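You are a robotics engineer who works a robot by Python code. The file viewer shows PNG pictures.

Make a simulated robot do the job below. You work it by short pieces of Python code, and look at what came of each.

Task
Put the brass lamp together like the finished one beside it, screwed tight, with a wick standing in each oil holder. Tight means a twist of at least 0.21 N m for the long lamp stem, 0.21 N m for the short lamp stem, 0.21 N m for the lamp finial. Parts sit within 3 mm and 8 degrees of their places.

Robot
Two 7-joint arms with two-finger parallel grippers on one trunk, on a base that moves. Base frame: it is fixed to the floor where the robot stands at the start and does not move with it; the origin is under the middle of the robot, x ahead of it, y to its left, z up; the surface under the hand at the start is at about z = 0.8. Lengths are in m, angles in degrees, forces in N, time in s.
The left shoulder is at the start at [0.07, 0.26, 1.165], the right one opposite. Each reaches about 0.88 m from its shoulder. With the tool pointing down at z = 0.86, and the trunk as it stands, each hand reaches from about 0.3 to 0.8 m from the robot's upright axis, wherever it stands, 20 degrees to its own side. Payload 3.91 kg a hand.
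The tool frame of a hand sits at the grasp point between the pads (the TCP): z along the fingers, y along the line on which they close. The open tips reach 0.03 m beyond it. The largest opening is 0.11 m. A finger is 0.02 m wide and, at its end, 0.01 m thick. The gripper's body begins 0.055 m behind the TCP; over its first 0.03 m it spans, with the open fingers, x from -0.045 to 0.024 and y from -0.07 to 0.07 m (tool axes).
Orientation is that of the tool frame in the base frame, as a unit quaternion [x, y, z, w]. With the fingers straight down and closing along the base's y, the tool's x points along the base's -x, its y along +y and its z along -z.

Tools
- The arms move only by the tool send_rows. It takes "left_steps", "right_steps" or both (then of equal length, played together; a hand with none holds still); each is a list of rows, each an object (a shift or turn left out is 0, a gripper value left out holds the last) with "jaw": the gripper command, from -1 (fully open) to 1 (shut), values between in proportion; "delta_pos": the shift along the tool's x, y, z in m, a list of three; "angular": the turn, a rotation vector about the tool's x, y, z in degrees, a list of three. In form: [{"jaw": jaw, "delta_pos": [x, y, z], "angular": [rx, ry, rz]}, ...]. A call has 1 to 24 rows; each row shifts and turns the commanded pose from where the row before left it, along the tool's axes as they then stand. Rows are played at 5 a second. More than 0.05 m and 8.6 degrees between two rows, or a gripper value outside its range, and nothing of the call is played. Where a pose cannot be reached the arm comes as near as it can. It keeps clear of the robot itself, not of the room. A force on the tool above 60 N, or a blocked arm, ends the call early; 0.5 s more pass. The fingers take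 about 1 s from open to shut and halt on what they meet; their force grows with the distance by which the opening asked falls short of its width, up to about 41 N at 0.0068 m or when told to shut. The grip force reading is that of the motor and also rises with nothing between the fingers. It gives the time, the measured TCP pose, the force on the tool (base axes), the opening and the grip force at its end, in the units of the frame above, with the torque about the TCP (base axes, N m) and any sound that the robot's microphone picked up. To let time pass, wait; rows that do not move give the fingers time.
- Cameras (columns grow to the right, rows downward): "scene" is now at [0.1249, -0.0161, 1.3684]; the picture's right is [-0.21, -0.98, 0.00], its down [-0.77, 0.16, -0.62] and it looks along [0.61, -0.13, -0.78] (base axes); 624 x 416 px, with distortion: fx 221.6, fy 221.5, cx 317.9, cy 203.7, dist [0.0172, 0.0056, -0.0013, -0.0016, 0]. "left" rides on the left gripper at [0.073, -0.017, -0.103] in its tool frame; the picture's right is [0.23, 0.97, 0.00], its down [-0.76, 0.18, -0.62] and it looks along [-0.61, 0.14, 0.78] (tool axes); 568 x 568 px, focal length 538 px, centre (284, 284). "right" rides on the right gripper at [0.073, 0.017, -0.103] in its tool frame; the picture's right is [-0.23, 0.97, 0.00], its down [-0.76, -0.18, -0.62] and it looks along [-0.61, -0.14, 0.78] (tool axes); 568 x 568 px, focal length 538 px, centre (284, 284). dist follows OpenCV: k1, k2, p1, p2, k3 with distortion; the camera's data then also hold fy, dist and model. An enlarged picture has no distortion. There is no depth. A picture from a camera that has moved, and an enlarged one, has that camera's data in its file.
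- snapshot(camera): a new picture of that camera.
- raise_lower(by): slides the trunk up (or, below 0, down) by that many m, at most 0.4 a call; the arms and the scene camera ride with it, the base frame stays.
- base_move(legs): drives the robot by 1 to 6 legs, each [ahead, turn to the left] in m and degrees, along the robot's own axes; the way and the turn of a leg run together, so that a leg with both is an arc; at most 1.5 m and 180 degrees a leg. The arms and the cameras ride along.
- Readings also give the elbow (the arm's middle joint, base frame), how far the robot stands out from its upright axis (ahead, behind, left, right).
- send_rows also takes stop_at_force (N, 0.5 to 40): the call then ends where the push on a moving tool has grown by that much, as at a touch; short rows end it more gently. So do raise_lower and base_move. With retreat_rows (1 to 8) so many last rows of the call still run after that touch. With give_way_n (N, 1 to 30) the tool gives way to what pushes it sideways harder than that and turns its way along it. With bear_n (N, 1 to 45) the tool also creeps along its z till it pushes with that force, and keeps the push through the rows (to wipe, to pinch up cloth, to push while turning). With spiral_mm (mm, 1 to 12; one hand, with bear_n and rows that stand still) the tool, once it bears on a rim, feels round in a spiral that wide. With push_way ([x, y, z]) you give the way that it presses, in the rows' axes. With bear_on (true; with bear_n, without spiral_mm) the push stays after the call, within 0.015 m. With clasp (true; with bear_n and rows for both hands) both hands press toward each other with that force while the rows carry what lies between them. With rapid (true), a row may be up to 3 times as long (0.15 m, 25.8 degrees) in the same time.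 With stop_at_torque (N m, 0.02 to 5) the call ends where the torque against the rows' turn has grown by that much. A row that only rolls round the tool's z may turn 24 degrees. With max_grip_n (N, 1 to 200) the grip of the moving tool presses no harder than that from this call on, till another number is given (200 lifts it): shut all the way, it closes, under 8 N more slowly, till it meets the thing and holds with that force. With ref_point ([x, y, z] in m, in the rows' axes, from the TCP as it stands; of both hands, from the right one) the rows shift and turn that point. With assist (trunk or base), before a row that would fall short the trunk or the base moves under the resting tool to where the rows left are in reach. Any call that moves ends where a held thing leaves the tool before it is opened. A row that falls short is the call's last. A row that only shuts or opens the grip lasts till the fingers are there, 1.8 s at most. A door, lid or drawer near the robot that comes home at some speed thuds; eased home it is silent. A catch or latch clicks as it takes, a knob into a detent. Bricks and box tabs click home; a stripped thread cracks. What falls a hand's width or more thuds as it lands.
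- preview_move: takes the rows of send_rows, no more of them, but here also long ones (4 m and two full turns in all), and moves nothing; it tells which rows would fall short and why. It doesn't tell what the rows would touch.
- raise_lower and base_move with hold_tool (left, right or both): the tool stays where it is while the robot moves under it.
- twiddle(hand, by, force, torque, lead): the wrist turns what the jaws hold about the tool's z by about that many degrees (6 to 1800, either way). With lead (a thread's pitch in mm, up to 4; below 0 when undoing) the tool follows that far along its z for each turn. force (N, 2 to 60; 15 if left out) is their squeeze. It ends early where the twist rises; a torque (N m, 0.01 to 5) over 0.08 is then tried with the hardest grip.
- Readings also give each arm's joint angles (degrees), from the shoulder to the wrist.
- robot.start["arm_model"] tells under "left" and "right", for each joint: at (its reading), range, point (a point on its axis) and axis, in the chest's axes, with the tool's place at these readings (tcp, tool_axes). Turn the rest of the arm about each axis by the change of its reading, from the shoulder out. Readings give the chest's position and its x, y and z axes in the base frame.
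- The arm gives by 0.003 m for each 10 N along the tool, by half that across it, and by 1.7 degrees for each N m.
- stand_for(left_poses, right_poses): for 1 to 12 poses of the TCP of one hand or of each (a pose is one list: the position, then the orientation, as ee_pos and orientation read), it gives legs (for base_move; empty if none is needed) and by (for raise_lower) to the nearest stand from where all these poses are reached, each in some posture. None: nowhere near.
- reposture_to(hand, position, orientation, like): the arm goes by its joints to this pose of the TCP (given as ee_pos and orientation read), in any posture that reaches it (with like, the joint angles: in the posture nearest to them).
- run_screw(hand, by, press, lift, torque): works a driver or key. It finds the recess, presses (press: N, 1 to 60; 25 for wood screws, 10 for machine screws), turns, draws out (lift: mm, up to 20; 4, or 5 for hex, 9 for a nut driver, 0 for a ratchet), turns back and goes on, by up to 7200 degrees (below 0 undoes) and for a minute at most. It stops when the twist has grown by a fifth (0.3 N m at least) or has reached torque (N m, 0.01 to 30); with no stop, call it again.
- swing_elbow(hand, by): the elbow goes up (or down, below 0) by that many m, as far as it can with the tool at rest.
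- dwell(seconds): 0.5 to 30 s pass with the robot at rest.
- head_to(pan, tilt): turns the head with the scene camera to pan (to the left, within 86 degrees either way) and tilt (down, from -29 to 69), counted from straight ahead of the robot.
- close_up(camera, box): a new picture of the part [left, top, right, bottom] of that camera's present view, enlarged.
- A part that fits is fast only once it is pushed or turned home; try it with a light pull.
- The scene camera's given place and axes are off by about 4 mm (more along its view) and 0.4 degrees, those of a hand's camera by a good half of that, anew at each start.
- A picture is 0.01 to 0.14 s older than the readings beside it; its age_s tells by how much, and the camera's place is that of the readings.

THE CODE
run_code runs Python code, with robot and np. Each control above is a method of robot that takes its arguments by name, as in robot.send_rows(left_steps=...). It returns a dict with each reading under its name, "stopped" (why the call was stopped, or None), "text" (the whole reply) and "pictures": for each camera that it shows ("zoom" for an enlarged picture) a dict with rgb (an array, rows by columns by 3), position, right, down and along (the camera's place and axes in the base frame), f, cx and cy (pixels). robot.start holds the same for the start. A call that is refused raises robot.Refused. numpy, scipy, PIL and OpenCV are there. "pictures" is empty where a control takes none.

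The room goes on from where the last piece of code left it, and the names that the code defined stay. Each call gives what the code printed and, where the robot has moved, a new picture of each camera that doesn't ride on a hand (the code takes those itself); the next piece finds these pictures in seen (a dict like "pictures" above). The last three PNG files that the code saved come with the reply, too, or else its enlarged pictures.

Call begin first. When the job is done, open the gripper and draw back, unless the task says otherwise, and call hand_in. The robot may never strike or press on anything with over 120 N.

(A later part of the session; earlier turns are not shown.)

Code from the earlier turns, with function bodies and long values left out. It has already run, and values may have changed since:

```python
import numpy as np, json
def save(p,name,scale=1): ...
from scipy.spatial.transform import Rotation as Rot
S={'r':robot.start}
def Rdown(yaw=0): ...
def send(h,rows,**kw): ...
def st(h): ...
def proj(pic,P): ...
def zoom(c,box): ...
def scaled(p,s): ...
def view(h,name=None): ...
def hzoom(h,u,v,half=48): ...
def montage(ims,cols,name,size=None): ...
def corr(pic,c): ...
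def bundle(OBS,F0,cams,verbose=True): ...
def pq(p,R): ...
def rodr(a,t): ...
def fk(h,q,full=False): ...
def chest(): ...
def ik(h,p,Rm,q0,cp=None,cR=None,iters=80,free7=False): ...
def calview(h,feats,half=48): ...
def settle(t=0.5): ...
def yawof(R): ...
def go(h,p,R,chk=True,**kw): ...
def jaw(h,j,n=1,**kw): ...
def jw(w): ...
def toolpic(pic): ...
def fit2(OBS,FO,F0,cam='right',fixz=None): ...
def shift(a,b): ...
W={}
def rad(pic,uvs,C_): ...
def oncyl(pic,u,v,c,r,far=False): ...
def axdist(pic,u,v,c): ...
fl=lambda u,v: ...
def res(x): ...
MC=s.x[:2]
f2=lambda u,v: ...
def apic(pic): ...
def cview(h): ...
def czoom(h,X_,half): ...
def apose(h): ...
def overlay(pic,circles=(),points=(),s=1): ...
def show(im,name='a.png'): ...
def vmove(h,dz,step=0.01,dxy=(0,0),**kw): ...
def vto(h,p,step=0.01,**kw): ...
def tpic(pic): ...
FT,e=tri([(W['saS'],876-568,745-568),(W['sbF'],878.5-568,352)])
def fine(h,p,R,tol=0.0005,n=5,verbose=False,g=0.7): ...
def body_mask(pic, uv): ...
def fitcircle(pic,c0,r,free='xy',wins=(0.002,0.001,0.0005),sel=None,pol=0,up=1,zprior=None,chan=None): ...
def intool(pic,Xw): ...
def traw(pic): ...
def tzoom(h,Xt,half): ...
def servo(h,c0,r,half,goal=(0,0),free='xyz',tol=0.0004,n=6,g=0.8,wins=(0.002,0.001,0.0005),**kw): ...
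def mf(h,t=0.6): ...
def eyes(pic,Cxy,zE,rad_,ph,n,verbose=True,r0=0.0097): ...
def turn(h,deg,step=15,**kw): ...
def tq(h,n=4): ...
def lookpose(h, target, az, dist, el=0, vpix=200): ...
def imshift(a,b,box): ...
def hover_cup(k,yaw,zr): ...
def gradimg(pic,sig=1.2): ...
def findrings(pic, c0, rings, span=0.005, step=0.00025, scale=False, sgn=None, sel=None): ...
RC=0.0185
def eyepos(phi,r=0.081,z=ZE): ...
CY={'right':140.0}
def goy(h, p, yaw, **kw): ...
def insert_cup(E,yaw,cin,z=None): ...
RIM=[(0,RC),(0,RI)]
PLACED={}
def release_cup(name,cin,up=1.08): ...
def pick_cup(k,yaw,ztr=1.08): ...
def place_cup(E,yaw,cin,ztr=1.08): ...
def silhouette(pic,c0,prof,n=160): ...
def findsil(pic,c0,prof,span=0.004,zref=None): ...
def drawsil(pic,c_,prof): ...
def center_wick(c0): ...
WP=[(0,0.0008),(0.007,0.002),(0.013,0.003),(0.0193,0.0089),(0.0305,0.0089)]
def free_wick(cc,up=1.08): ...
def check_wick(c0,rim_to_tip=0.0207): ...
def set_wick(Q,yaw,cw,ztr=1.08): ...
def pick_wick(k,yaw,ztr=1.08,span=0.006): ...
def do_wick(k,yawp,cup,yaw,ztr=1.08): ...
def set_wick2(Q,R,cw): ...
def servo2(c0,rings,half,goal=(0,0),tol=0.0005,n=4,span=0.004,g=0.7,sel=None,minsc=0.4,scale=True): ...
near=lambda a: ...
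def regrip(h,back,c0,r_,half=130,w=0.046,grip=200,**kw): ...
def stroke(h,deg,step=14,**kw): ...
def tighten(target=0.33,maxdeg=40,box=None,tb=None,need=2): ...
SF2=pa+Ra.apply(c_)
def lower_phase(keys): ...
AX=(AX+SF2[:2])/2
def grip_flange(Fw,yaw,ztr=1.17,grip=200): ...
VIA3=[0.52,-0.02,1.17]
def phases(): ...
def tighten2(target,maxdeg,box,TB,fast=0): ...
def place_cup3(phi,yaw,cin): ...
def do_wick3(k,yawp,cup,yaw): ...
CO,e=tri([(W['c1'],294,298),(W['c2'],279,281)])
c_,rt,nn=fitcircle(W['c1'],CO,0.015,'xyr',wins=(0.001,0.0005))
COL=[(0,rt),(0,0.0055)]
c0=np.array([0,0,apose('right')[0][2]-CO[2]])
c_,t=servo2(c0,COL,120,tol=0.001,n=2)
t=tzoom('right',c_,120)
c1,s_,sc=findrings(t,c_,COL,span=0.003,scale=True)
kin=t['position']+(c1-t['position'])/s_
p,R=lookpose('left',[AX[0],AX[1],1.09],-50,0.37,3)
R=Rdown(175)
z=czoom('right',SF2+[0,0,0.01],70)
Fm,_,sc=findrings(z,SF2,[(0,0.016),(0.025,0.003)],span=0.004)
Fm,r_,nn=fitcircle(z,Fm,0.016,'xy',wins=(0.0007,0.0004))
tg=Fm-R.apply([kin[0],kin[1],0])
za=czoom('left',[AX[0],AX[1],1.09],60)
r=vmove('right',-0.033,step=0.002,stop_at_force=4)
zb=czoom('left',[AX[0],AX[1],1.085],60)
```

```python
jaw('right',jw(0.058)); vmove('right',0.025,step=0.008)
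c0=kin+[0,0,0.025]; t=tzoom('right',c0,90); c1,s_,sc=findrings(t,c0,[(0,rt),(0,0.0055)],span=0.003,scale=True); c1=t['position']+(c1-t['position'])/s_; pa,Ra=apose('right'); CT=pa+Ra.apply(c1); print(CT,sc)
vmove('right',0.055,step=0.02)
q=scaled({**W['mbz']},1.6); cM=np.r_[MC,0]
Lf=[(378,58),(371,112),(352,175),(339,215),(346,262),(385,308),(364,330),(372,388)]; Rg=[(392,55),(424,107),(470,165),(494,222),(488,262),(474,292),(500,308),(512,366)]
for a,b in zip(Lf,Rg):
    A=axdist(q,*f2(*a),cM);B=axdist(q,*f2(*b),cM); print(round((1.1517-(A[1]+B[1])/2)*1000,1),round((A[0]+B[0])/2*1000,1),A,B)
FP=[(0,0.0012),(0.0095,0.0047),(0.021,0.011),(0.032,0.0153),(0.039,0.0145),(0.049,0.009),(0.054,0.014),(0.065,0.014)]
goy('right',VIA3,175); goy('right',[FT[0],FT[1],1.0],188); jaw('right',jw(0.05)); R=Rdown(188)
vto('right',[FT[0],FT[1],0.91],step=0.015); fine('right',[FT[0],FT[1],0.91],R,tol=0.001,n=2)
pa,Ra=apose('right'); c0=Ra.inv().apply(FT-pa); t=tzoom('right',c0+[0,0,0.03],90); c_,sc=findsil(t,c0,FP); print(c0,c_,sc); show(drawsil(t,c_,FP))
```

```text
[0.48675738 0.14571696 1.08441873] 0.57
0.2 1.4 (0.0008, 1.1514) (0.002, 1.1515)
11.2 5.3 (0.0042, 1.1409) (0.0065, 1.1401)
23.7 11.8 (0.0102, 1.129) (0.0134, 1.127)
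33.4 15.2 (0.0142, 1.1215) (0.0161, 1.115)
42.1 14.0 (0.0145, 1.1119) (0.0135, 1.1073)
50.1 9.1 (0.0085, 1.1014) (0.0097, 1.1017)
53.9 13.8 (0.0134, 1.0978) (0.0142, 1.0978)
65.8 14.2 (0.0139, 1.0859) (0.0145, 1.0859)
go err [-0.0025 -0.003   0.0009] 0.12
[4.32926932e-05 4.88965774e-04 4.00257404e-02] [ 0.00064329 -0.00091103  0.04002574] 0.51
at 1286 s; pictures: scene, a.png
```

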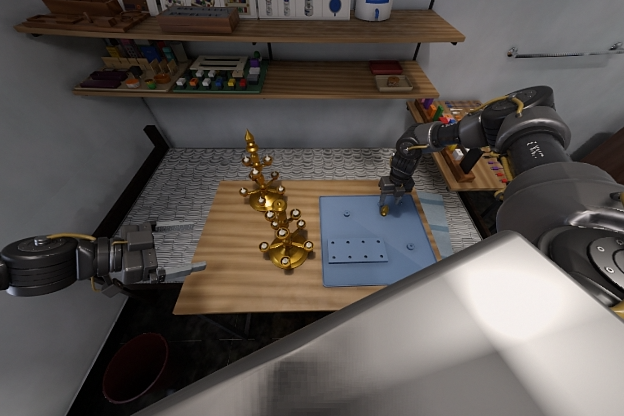

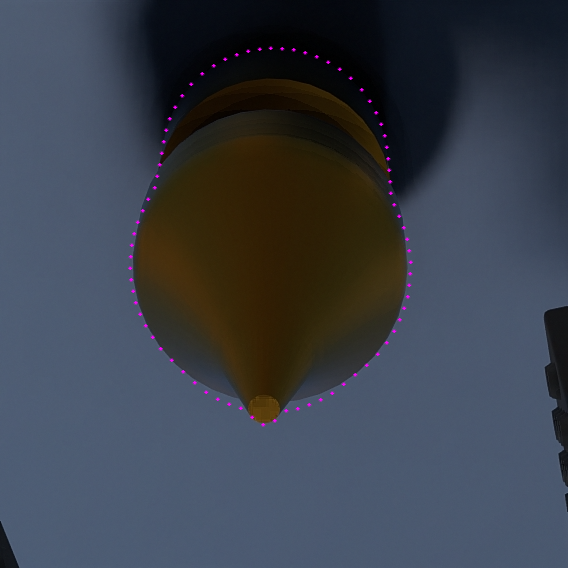

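```python
FP=[(0,0.0013),(0.011,0.0051),(0.0235,0.0112),(0.0335,0.015),(0.040,0.0145),(0.050,0.009),(0.054,0.014),(0.065,0.014)]
def servosil(c0,prof,half=135,tol=0.0005,n=4,g=0.6,goal=(0,0),span=0.003):
    c_=np.array(c0,float)
    for i in range(n+1):
        t=tzoom('right',c_+[0,0,0.027],half)
        best=max([findsil(t,t['position']+(c_-t['position'])*k,prof,span=span) for k in [0.988,1.0,1.012]],key=lambda b:b[1]) if i==0 else findsil(t,c_,prof,span=span)
        c_,sc=best; e=c_[:2]-goal; print('servo',np.round(c_*1000,1),sc)
        if sc<0.3: show(drawsil(t,c_,prof)); raise RuntimeError('fit doubtful')
        if np.linalg.norm(e)<tol or i==n: break
        send('right',[{'delta_pos':[float(g*e[0]),float(g*e[1]),0]}]); c_[:2]-=0.6*e
    return c_,t
send('right',[{'delta_pos':[0.0005,-0.0007,0]}]); pa=apose('right')[0]
r=vmove('right',FT[2]-0.027-pa[2],step=0.012,stop_at_force=4); fine('right',[*apose('right')[0][:2],FT[2]-0.027],R,tol=0.002,n=2); pa,Ra=apose('right'); c0=np.array([0,0,pa[2]-FT[2]]); print(c0)
cfin,t=servosil(c0,FP); show(drawsil(t,cfin,FP)); st('right')
```

```text
[ 0.          0.         -0.02661094]
servo [ -0.1  -0.2 -25.7] 0.56
right pos [ 0.6725 -0.2343  0.8436] q [0.998, 0.068, 0.002, -0.001] F [-0.7, -0.2, 0.2] T [-0.01, 0.0, 0.0] open 0.0499 gf 0.1 J [74.9, 47.9, -125.5, 67.0, -42.5, 6.8, -45.6] t 1289.0
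at 1289 s; pictures: scene, a.png
```

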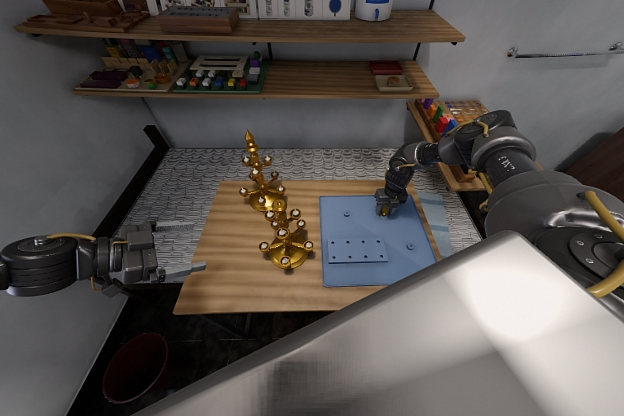

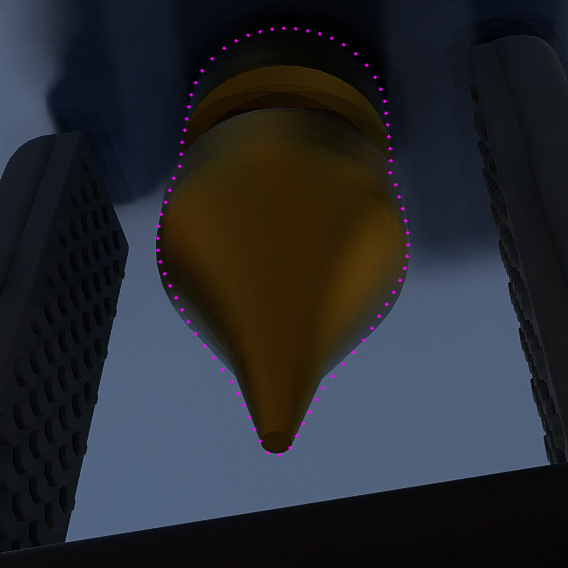

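```python
jaw('right',jw(0.036)); jaw('right',1,max_grip_n=200); settle(); st('right')
r=vmove('right',0.02,step=0.004,stop_at_force=8); vmove('right',0.03,step=0.01); print(mf('right'))
t=tzoom('right',cfin+[0,0,0.027],135); c2,sc=findsil(t,cfin,FP,span=0.002); print(c2,sc); im=drawsil(t,c2,FP)
goy('right',[FT[0],FT[1],1.03],188); goy('right',[0.56,-0.02,1.19],220); goy('right',[AX[0],AX[1],1.19],220); fine('right',[AX[0],AX[1],1.18],Rdown(220),tol=0.001,n=2); st('right')
za=czoom('left',[AX[0],AX[1],1.165],75); W['fa']=za
goy('right',[AX[0],AX[1],1.18],310); fine('right',[AX[0],AX[1],1.18],Rdown(310),tol=0.001,n=2); st('right')
zb=czoom('left',[AX[0],AX[1],1.165],75); W['fb']=zb
montage([im,za['rgb'][::-1,::-1],zb['rgb'][::-1,::-1]],3,'a.png',(500,500))
```

```text
right pos [ 0.6723 -0.2335  0.8437] q [0.998, 0.068, 0.001, -0.001] F [0.5, -0.6, -0.6] T [0.02, -0.02, 0.04] open 0.029 gf 41.3 J [74.8, 47.9, -125.5, 67.1, -42.5, 6.7, -45.6] t 1291.5
[ 0.1  0.  -2.4]
[ 0.00061104 -0.00019387 -0.02568259] 0.63
go err [0.0008 0.0029 0.0004] 0.28
go err [-0.0017 -0.0017 -0.0011] 0.43
fine 2 [1.5 0.9 2.7] 0.48
right pos [0.4883 0.1464 1.1828] q [0.939, 0.345, -0.002, 0.001] F [0.1, 0.0, -2.9] T [0.0, -0.01, 0.0] open 0.029 gf 40.9 J [114.5, 11.0, -111.3, 101.9, -69.1, 20.5, -13.7] t 1303.0
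right pos [0.4873 0.1454 1.1806] q [0.423, 0.906, 0.001, -0.002] F [-0.1, -0.7, -1.4] T [-0.01, -0.02, 0.0] open 0.029 gf 40.7 J [119.7, 8.8, -120.8, 103.6, -58.1, 22.7, -100.0] t 1306.5
at 1307 s; pictures: scene, a.png
```

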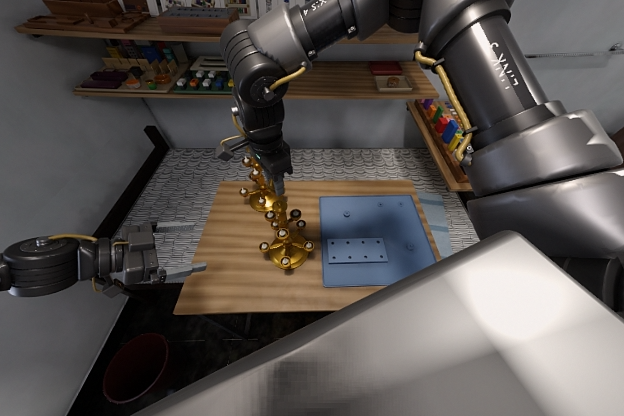

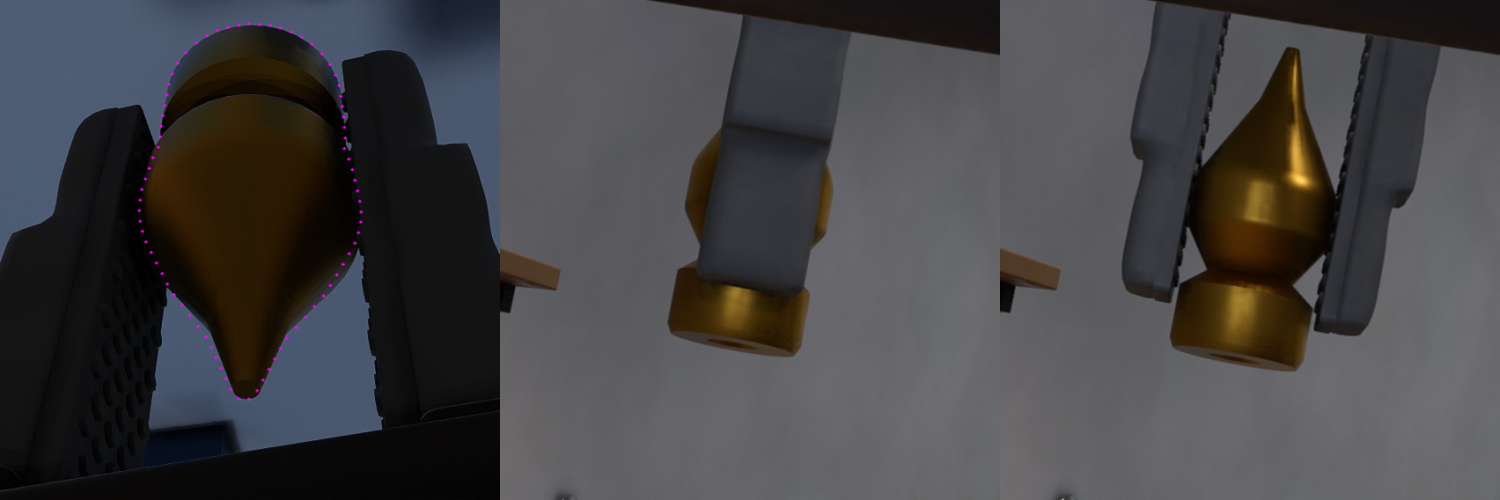

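```python
R=Rdown(345); goy('right',[AX[0],AX[1],1.19],345); fine('right',[AX[0],AX[1],1.188],R,tol=0.001,n=3)
z=czoom('right',CT+[0,0,0.005],65)
ch,_,sc=findrings(z,CT,[(0,rt)],span=0.003); ch,r_,nn=fitcircle(z,ch,rt,'xy',wins=(0.0007,0.0004)); print(ch,nn)
ST2,_,sc=findrings(z,[ch[0],ch[1],CT[2]+0.0105],[(0,0.003)],span=0.0012,step=0.0001); print(ST2,sc)
show(overlay(z,[(ST2,0.003),(ch,rt)],[],1.4))
```

```text
[0.48756526 0.14617114 1.08441873] (102, 103)
[0.48684956 0.14550096 1.09491873] 0.52
at 1309 s; pictures: scene, a.png
```

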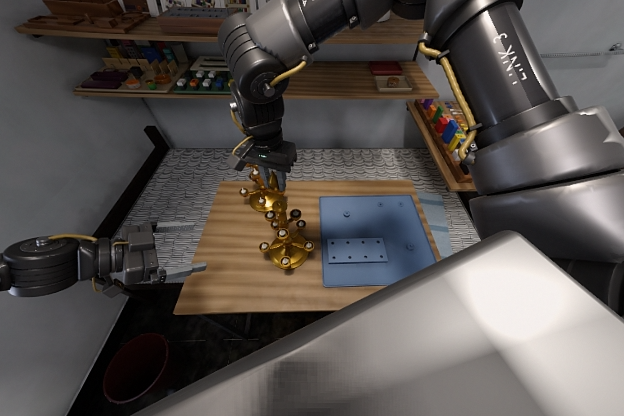

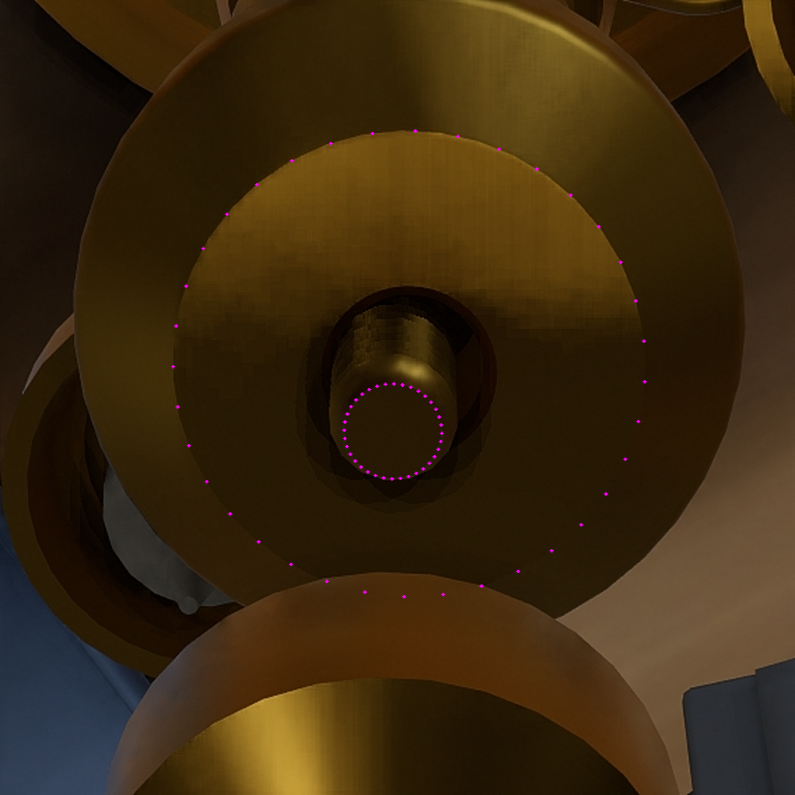

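```python
vto('right',[ST2[0],ST2[1],1.140],step=0.012,stop_at_force=4); fine('right',[ST2[0],ST2[1],1.140],R,n=2,tol=0.001)
pa,Ra=apose('right'); c0=Ra.inv().apply(ch-pa); off=Ra.inv().apply(np.r_[(ch-ST2)[:2],0])[:2]+[0.0003,0]; print(c0,off)
near=lambda a:(a<65)|(a>295)
c_,t=servo('right',c0,rt,75,goal=off,free='xy',sel=near,wins=(0.0012,0.0007,0.0004),n=4,g=0.6,tol=0.0005)
za=czoom('left',[AX[0],AX[1],1.10],60)
r=vmove('right',-0.014,step=0.001,stop_at_force=4); print(mf('right')); st('right'); print(apose('right')[0])
zb=czoom('left',[AX[0],AX[1],1.10],60); montage([overlay(t,[(c_,rt)],[]),za['rgb'][::-1,::-1],zb['rgb'][::-1,::-1]],3,'a.png',(500,500))
```

```text
[0.00038121 0.00061614 0.05591131] [-0.00021773  0.00083265]
servo [-0.97  0.46 55.91] (42, 43)
servo [-0.91  0.99 55.91] (41, 42)
servo [-0.72  0.97 55.91] (42, 43)
servo [ 0.58  0.07 55.91] (42, 43)
servo [3.000e-02 6.000e-02 5.591e+01] (43, 43)
STOPPED: stopped in row 12 (right hand): the force on the tool changed by as much as was asked; the commanded pose now lies on the row's line, as far along as the tool got
[-0.3  1.6 -2.1]
right pos [0.488  0.1446 1.1317] q [0.131, 0.991, 0.001, 0.001] F [-0.9, 1.7, -3.7] T [0.01, -0.02, -0.01] open 0.029 gf 41.4 J [116.6, 6.8, -126.6, 104.0, -51.9, 17.9, -133.7] t 1316.8
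[0.48757993 0.14533999 1.13083182]
at 1317 s; pictures: scene, a.png
```

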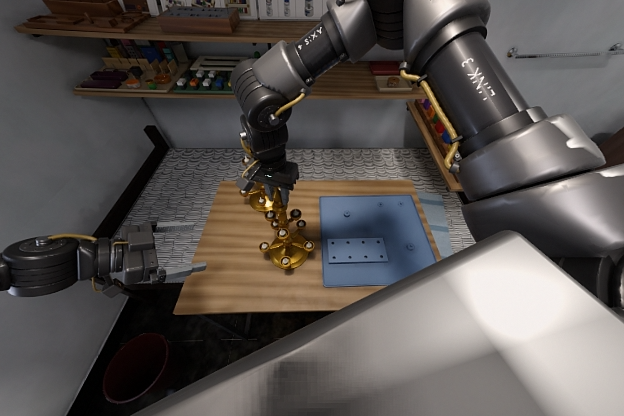

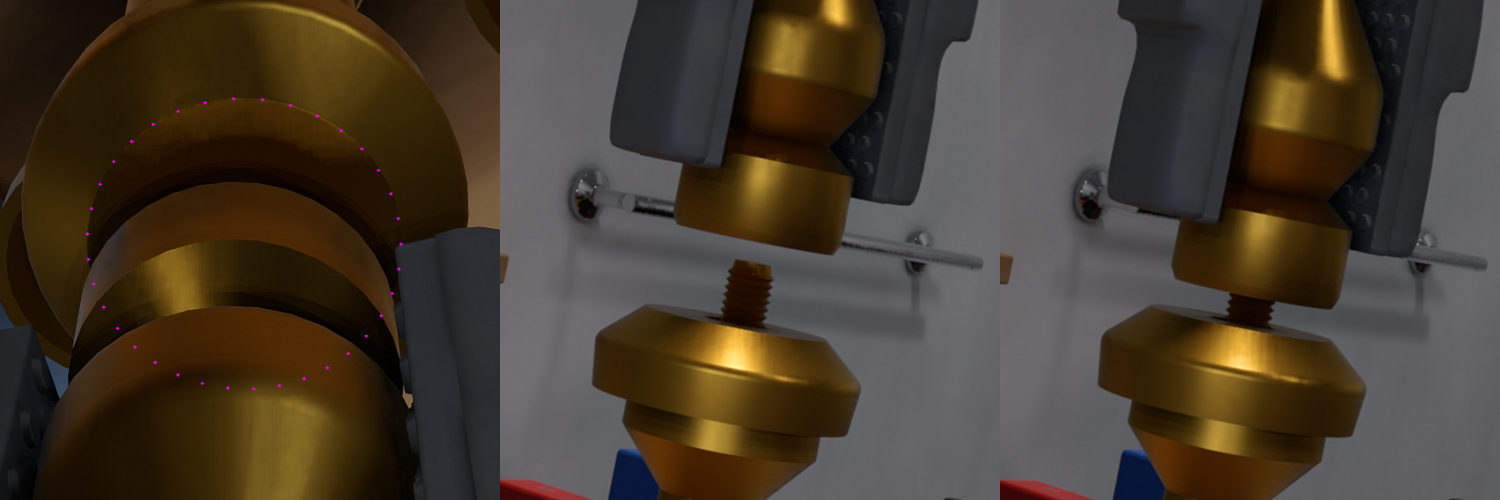

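```python
print(robot.preview_move(right_steps=[{'angular':[0,0,14]}]*20)['text'])
r,d=turn('right',280,step=14,bear_n=4,stop_at_torque=0.15); print(d,mf('right')); st('right'); z0=apose('right')[0][2]; print(z0); CY['right']=345-d
zc_=czoom('left',[AX[0],AX[1],1.10],60)
r=vmove('right',0.003,step=0.0005,stop_at_force=8); print(mf('right'),apose('right')[0][2]-z0)
zd=czoom('left',[AX[0],AX[1],1.10],60)
vmove('right',-0.002,step=0.001); print(mf('right'))
montage([zb['rgb'][::-1,::-1],zc_['rgb'][::-1,::-1],zd['rgb'][::-1,::-1]],3,'a.png',(500,500))
```

```text
every row is in reach
280.00581107983805 [-0.8  4.  -1. ]
right pos [0.4867 0.146  1.1298] q [-0.537, 0.844, 0.002, 0.002] F [-0.4, 3.8, -0.2] T [0.0, -0.07, 0.03] open 0.029 gf 41.2 J [97.4, 13.3, -96.4, 99.6, -83.9, 6.0, 138.0] t 1321.8
1.1302577568729397
STOPPED: stopped in row 6 (right hand): the force on the tool changed by as much as was asked; the commanded pose now lies on the row's line, as far along as the tool got
[-1.6  4.2 -2.8] 0.00010696721776315421
[-0.6  3.7  2.7]
at 1326 s; pictures: scene, a.png
```

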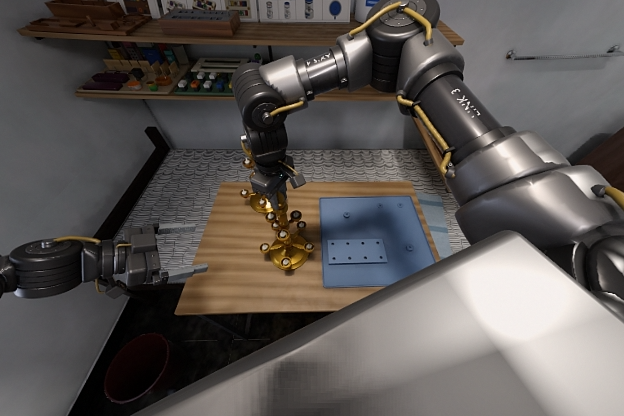

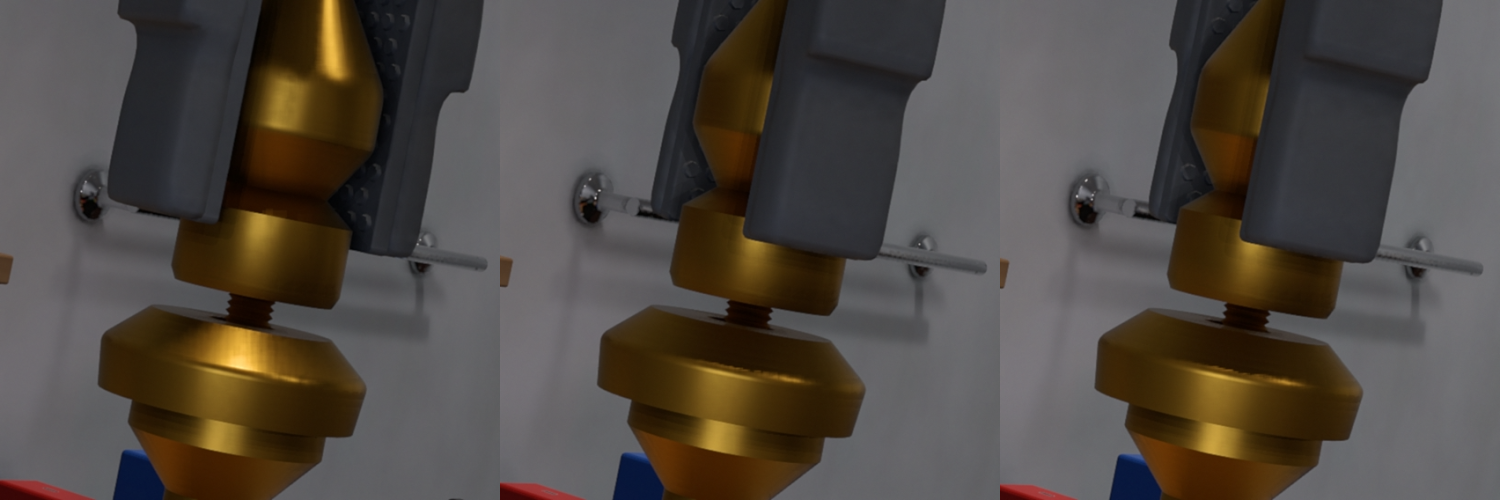

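```python
def regrip_f(yaw,c0,grip=25):
    jaw('right',jw(0.044)); back=yaw-CY['right']
    if abs(back)>0.5: turn('right',-back,step=22); CY['right']=yaw
    pa,Ra=apose('right'); fine('right',pa,Rdown(yawof(Ra)),tol=0.002,n=1)
    c_,t=servosil(np.array([0,0,c0[2]]),FP,n=3,tol=0.0006)
    jaw('right',1,max_grip_n=grip); return c_
for i in range(7):
    cfin=regrip_f(320,cfin)
    r,d=stroke('right',210,stop_at_torque=0.12); print('stroke',i,round(d),mf('right'),S['r']['right_torque'],np.round(apose('right')[0],4))
    if r['stopped']: break
z=czoom('left',[AX[0],AX[1],1.10],60); v=cview('left'); montage([v['rgb'][::-1,::-1],z['rgb'][::-1,::-1]],2,'a.png')
```

```text
servo [  0.4  -0.2 -26.6] 0.66
stroke 0 210 [-2.8  3.2  0.2] [-0.02, 0.0, -0.01] [0.4871 0.1459 1.1271]
servo [ -0.   -0.2 -25.7] 0.67
stroke 1 210 [-3.2  2.3 -0. ] [0.01, 0.02, 0.04] [0.487  0.1456 1.127 ]
servo [  0.9   0.1 -25.7] 0.67
servo [  0.6  -0.1 -25.7] 0.68
stroke 2 210 [-0.7  1.5  0.2] [0.0, -0.02, 0.0] [0.4873 0.1459 1.1264]
servo [ -1.   -0.1 -24.8] 0.67
servo [  0.2  -0.3 -24.8] 0.65
stroke 3 210 [-3.   3.2  0.2] [0.02, -0.01, 0.05] [0.4867 0.1466 1.1272]
servo [  0.8   0.1 -24.8] 0.64
servo [  0.3   0.4 -24.8] 0.64
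stroke 4 210 [-2.8  1.5  0.3] [0.0, -0.02, 0.05] [0.4875 0.1455 1.1278]
servo [  0.3   0.8 -23.8] 0.64
servo [  0.6   0.1 -23.8] 0.63
STOPPED: stopped in row 10 (right hand): the torque grew by the amount asked; the commanded pose is now the measured one
stroke 5 114 [-0.1  0.2  0.5] [0.01, 0.0, -0.08] [0.4868 0.1454 1.1274]
at 1380 s; pictures: scene, a.png
```

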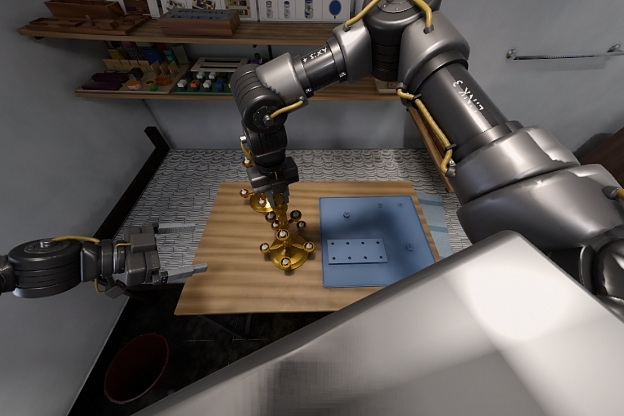

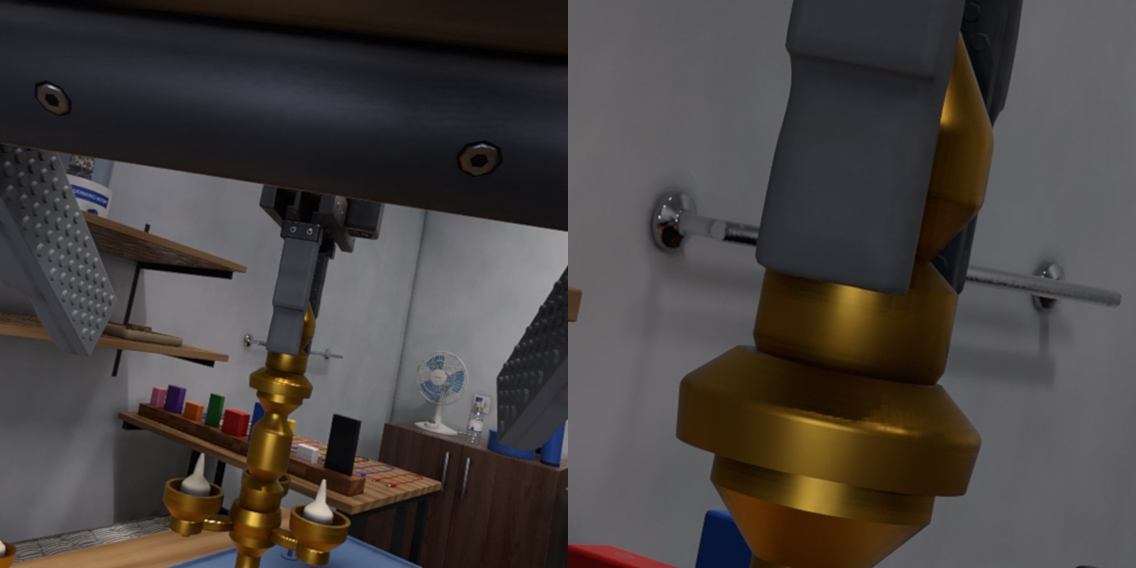

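```python
cfin=regrip_f(230,cfin,grip=200); print(mf('right'))
box=[190,10,430,250]
ref,now=tighten2(0.37,70,box,[(50,40,190,190),(380,110,520,250)])
montage([ref['rgb'][::-1,::-1],now['rgb'][::-1,::-1]],2,'a.png')
```

```text
servo [ -0.8  -0.3 -23.8] 0.61
servo [  2.3   1.  -23.8] 0.58
servo [ -0.7  -0.1 -23.8] 0.6
servo [ -0.9  -0.3 -23.8] 0.6
[-0.7 -0.1  0.7]
6.0 [-0.03, -0.02, 0.24] [2.6, 3.3, 0.9] [(-3, 0), (-3, 1)] []
9.0 [0.0, -0.06, 0.23] [1.2, 0.3, 1.4] [(-2, 0), (-2, 1)] []
12.0 [0.03, -0.01, 0.23] [-0.2, 1.0, 1.1] [(0, 0), (0, 1)] []
15.0 [-0.07, -0.02, 0.2] [-0.6, 0.3, 0.8] [(1, 0), (0, 1)] []
21.0 [0.0, 0.01, 0.3] [0.0, 1.3, -0.5] [(0, 0), (-1, 1)] []
24.0 [0.01, -0.01, 0.3] [1.8, -0.3, 1.1] [(0, 0), (0, 1)] []
27.0 [0.03, -0.02, 0.28] [0.3, 0.1, 0.2] [(1, 0), (1, 1)] []
30.0 [0.0, -0.01, 0.33] [-0.4, -0.9, 0.6] [(2, 0), (1, 1)] []
33.0 [-0.01, -0.03, 0.32] [0.2, -0.4, 0.7] [(2, 0), (1, 1)] []
36.0 [0.0, 0.0, 0.36] [3.4, 0.1, -0.1] [(1, 0), (0, 2)] []
39.0 [-0.02, -0.01, 0.36] [0.0, 0.1, -0.2] [(2, 0), (1, 2)] []
42.0 [-0.03, 0.01, 0.38] [-0.6, -0.9, 0.5] [(3, 0), (1, 2)] []
at 1398 s; pictures: scene, a.png
```

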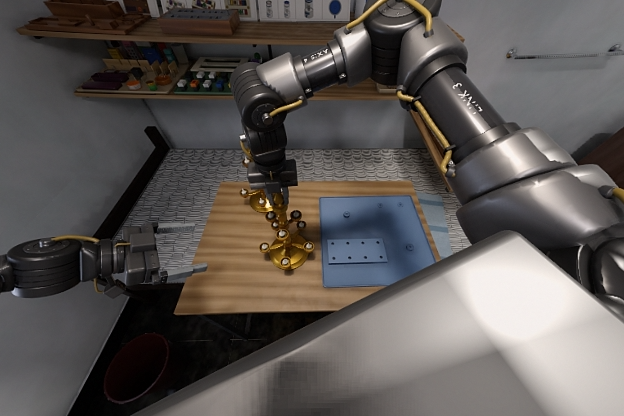

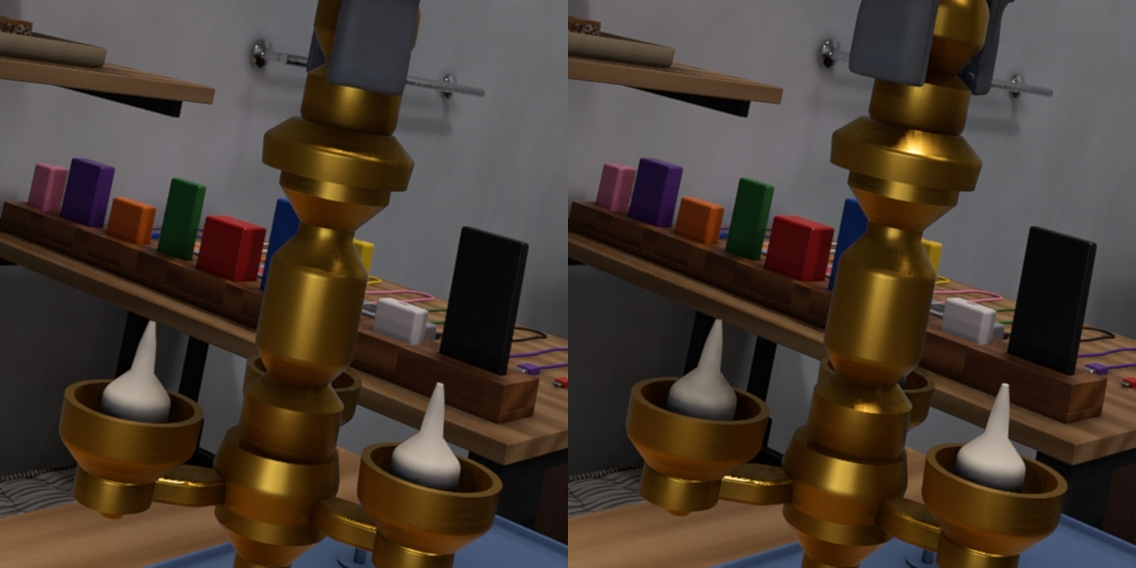

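```python
jaw('right',jw(0.05)); r=vmove('right',0.085,step=0.012,stop_at_force=4); st('right'); jaw('right',-1)
WPw=[(-a,b) for a,b in WP]
PLACED['L1']=eyepos(39.9+72,0.0805,0.8841)
RES={}; ims=[]
def inspect(keys):
    for k in keys:
        Q=PLACED[k]; v=cview('right'); u,vv=proj(v,Q)[0]
        if not(20<u<548 and 20<vv<330): print(k,'not in view'); continue
        z=czoom('right',Q+[0,0,0.004],48); c_,s_,sc=findrings(z,Q,RIM,span=0.005); w,sw=findsil(z,c_+[0,0,0.0207],WPw,span=0.004)
        d=c_[:2]-AX; print(k,'r',round(np.hypot(*d)*1000,1),'phi',round(np.degrees(np.arctan2(d[1],d[0]))%360,1),'wick off',np.round((w-c_)[:2]*1000,1),sc,sw)
        q=dict(z); q['rgb']=overlay(z,[(c_,RC)],[]); ims.append(drawsil(q,w,WPw)); RES.setdefault(k,[]).append((c_,w))
for yaw,keys in [(200,['L0','L4','U0','U2']),(320,['L1','L2','U1']),(80,['L3','U2'])]:
    R=Rdown(yaw); p=np.r_[AX,1.21]-Rot.from_euler('z',yaw,degrees=True).apply([0.05,0,0])
    goy('right',p,yaw); settle(); inspect(keys)
montage(ims,3,'a.png',(380,380))
```

```text
right pos [0.4875 0.1455 1.212 ] q [0.997, 0.074, 0.0, 0.001] F [-0.5, -0.7, 0.0] T [0.0, 0.02, -0.01] open 0.0494 gf 0.1 J [117.6, 11.1, -111.7, 102.0, -68.7, 23.3, 18.1] t 1401.8
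go err [ 0.0014 -0.0013  0.0017] 0.28
L0 not in view
L4 not in view
U0 r 45.7 phi 64.8 wick off [-0.3 -0.3] 0.86 0.8
U2 r 45.7 phi 305.1 wick off [ 0.6 -1. ] 0.84 0.81
go err [-0.0014  0.0012 -0.002 ] 0.28
L1 not in view
L2 not in view
U1 r 46.1 phi 184.1 wick off [1.6 0.4] 0.71 0.75
L3 not in view
U2 r 46.1 phi 305.9 wick off [ 0.7 -0.8] 0.79 0.77
at 1416 s; pictures: scene, a.png
```

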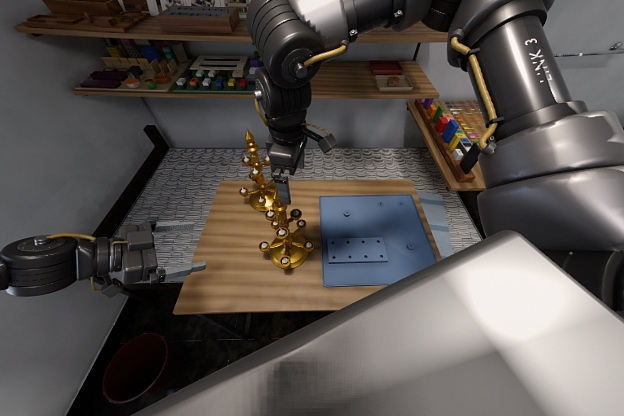

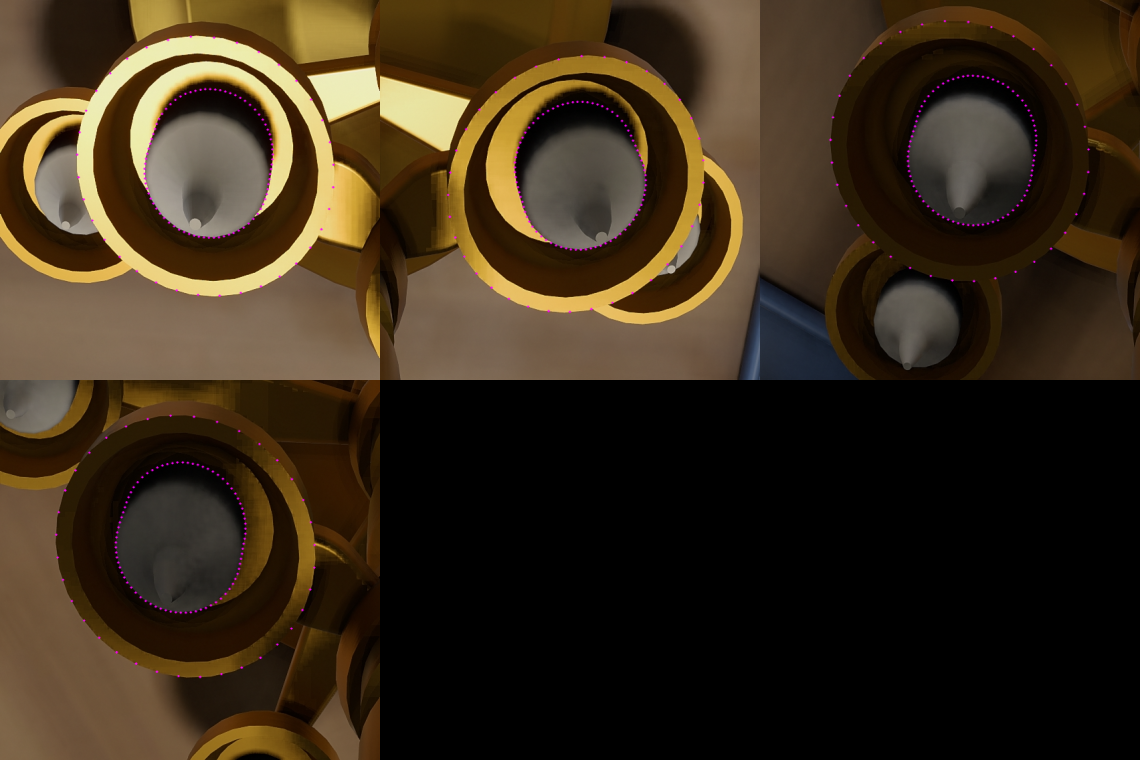

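```python
ims=[]
for yaw,keys in [(78,['L3']),(180,['L0','L4']),(290,['L1']),(345,['L2'])]:
    p=np.r_[AX,1.215]-Rot.from_euler('z',yaw,degrees=True).apply([0.12,0,0])
    try: goy('right',p,yaw)
    except RuntimeError as ex: print(yaw,str(ex)[:150]); continue
    settle(); inspect(keys)
montage(ims,3,'a.png',(380,380))
```

```text
L3 r 79.7 phi 255.5 wick off [ 1.2 -0.6] 0.88 0.81
L0 r 79.9 phi 39.6 wick off [1.2 0. ] 0.86 0.79
L4 r 80.1 phi 327.0 wick off [-1.2 -0.9] 0.85 0.82
L1 r 81.2 phi 111.2 wick off [ 1.  -0.8] 0.65 0.8
L2 r 79.5 phi 183.5 wick off [0.4 0.6] 0.75 0.8
at 1427 s; pictures: scene, a.png
```

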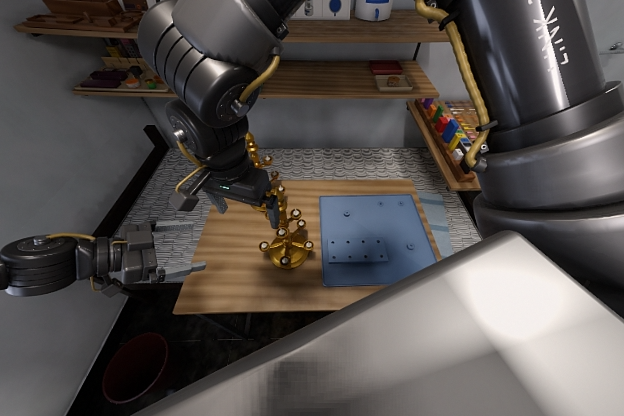

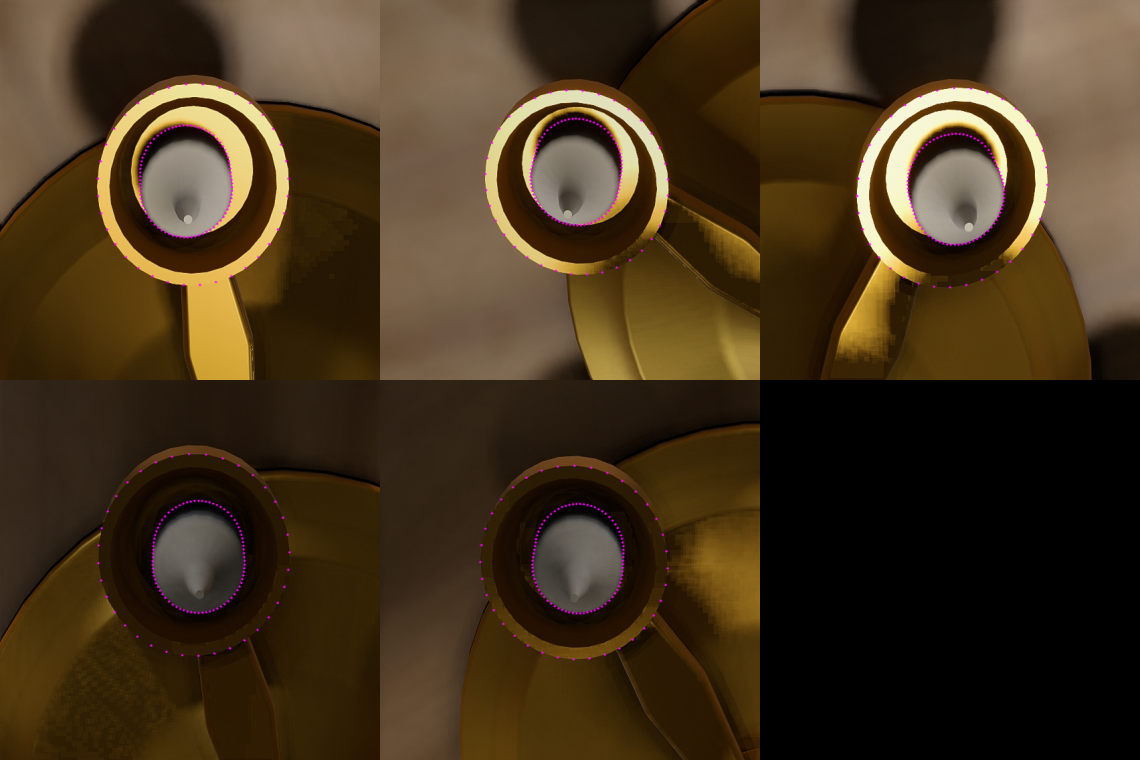

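```python
goy('right',[0.47,0.05,1.225],250); goy('right',[0.58,-0.12,1.17],130)
p,R=lookpose('right',[AX[0],AX[1],0.965],112,0.44,5,vpix=185); print(p)
go('right',p+[0,-0.02,0.06],R); go('right',p,R); settle(); st('right')
a=czoom('right',[AX[0],AX[1],0.975],210); b=czoom('right',[AX[0],AX[1],0.87],140)
montage([a['rgb'][::-1,::-1],b['rgb'][::-1,::-1]],2,'a.png')
p,R=lookpose('left',[0.58,0.2,0.97],-32,0.56,8,vpix=185); print(p)
go('left',p,R); settle(); st('left'); save({'rgb':view('left')['rgb'][::-1,::-1]},'b.png',1.6)
```

```text
go err [ 0.     -0.0026 -0.0012] 0.62
[ 0.60650516 -0.14138108  1.00894077]
right pos [ 0.6076 -0.1401  1.0094] q [0.752, -0.453, -0.411, -0.247] F [-0.5, -0.1, -0.3] T [0.03, -0.02, 0.0] open 0.1098 gf 0.0 J [80.5, 62.9, -117.2, 78.4, -29.3, 56.2, 29.9] t 1437.4
[0.21955497 0.42882756 1.0468665 ]
go err [-0.0007 -0.0007 -0.0025] 0.33
left pos [0.2192 0.4278 1.0465] q [0.29, 0.84, -0.149, 0.435] F [0.0, 0.1, 0.2] T [0.0, 0.0, -0.01] open 0.11 gf 0.2 J [77.6, 79.0, -119.2, 127.1, -7.8, 2.6, 55.8] t 1439.5
at 1440 s; pictures: scene, a.png, b.png
```

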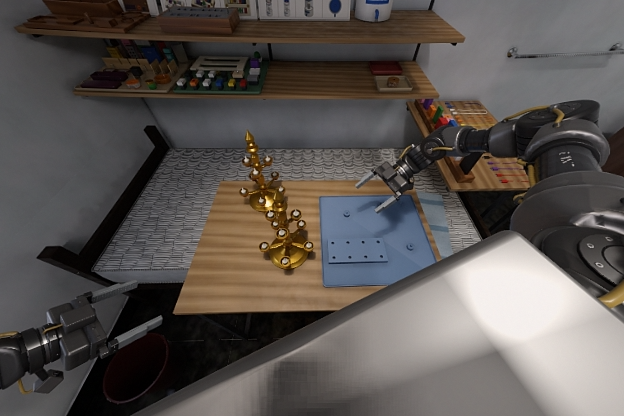

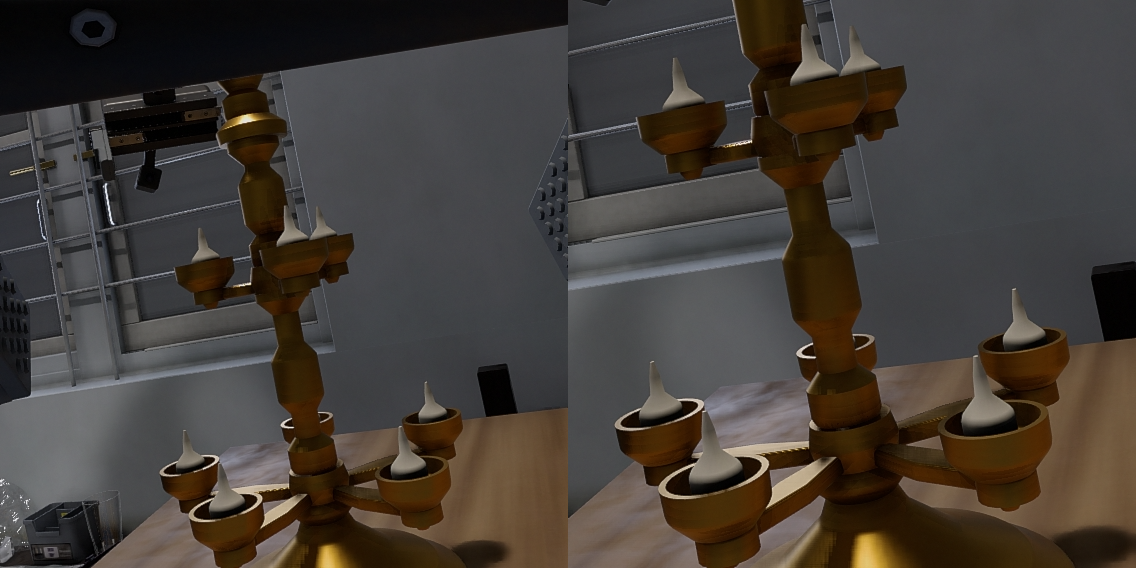

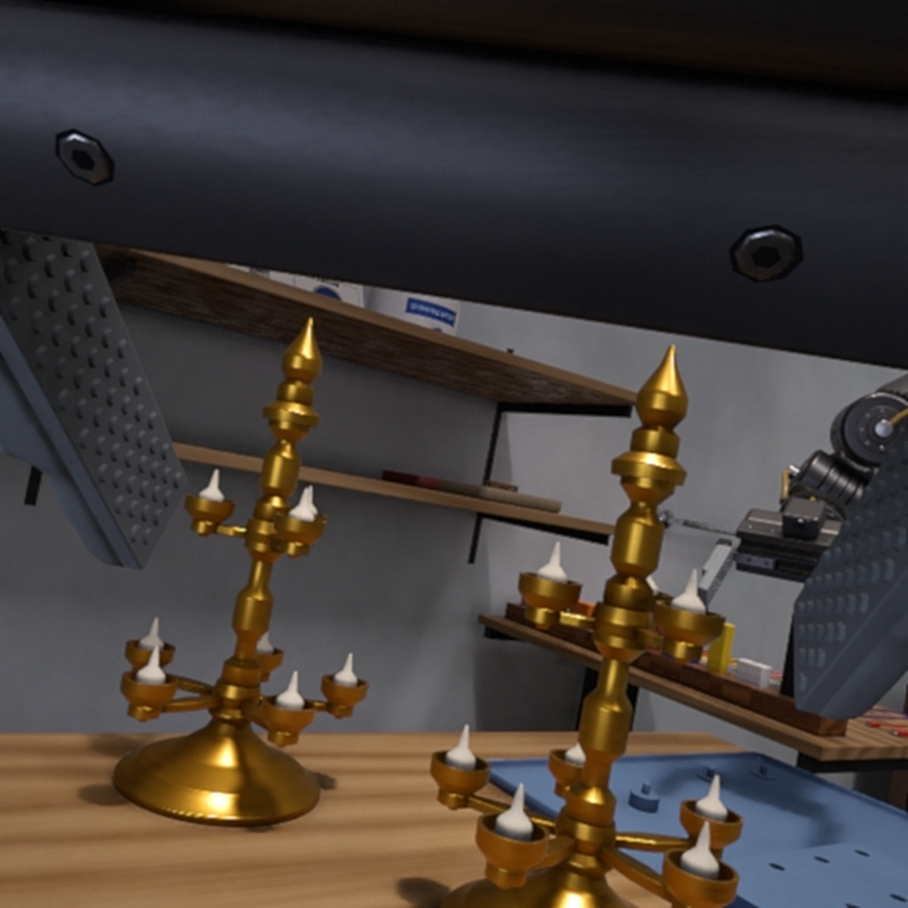

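```python
go('right',[0.62,-0.26,1.10],Rdown(120)); r=settle(5); st('right'); st('left')
save(zoom('scene',[165,120,390,280]),'a.png',1.6)
```

```text
go err [-0.0029 -0.0004  0.0001] 0.25
right pos [ 0.617  -0.2595  1.1006] q [0.866, -0.5, 0.0, -0.001] F [-0.2, 0.9, 0.0] T [-0.01, 0.0, 0.0] open 0.1098 gf 0.0 J [112.4, 68.8, -122.0, 105.2, -77.2, 4.7, 31.2] t 1446.6
left pos [0.2193 0.4278 1.0465] q [0.29, 0.84, -0.149, 0.435] F [-0.6, 0.4, 0.4] T [-0.02, 0.03, -0.02] open 0.11 gf 0.3 J [77.3, 78.8, -119.3, 126.9, -7.4, 2.6, 55.6] t 1446.6
at 1447 s; pictures: scene, a.png
```

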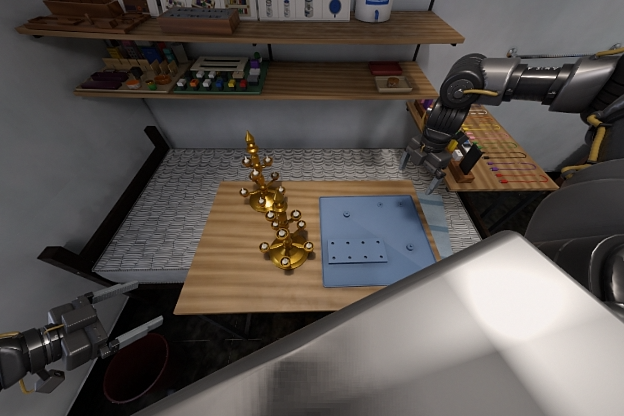

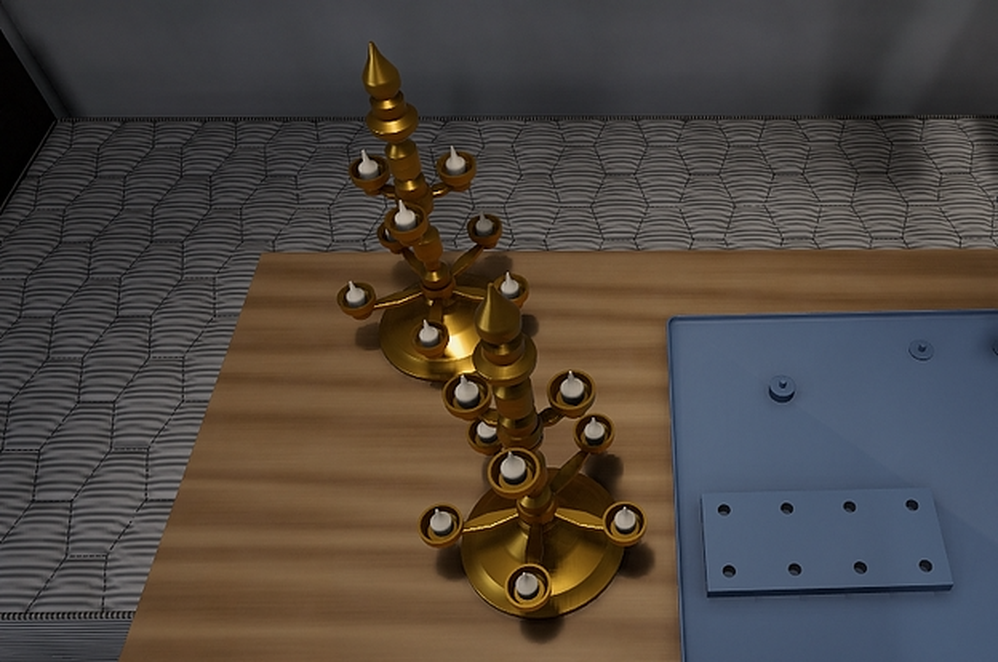

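Request:
hand_in()

```text
Handed in.
```

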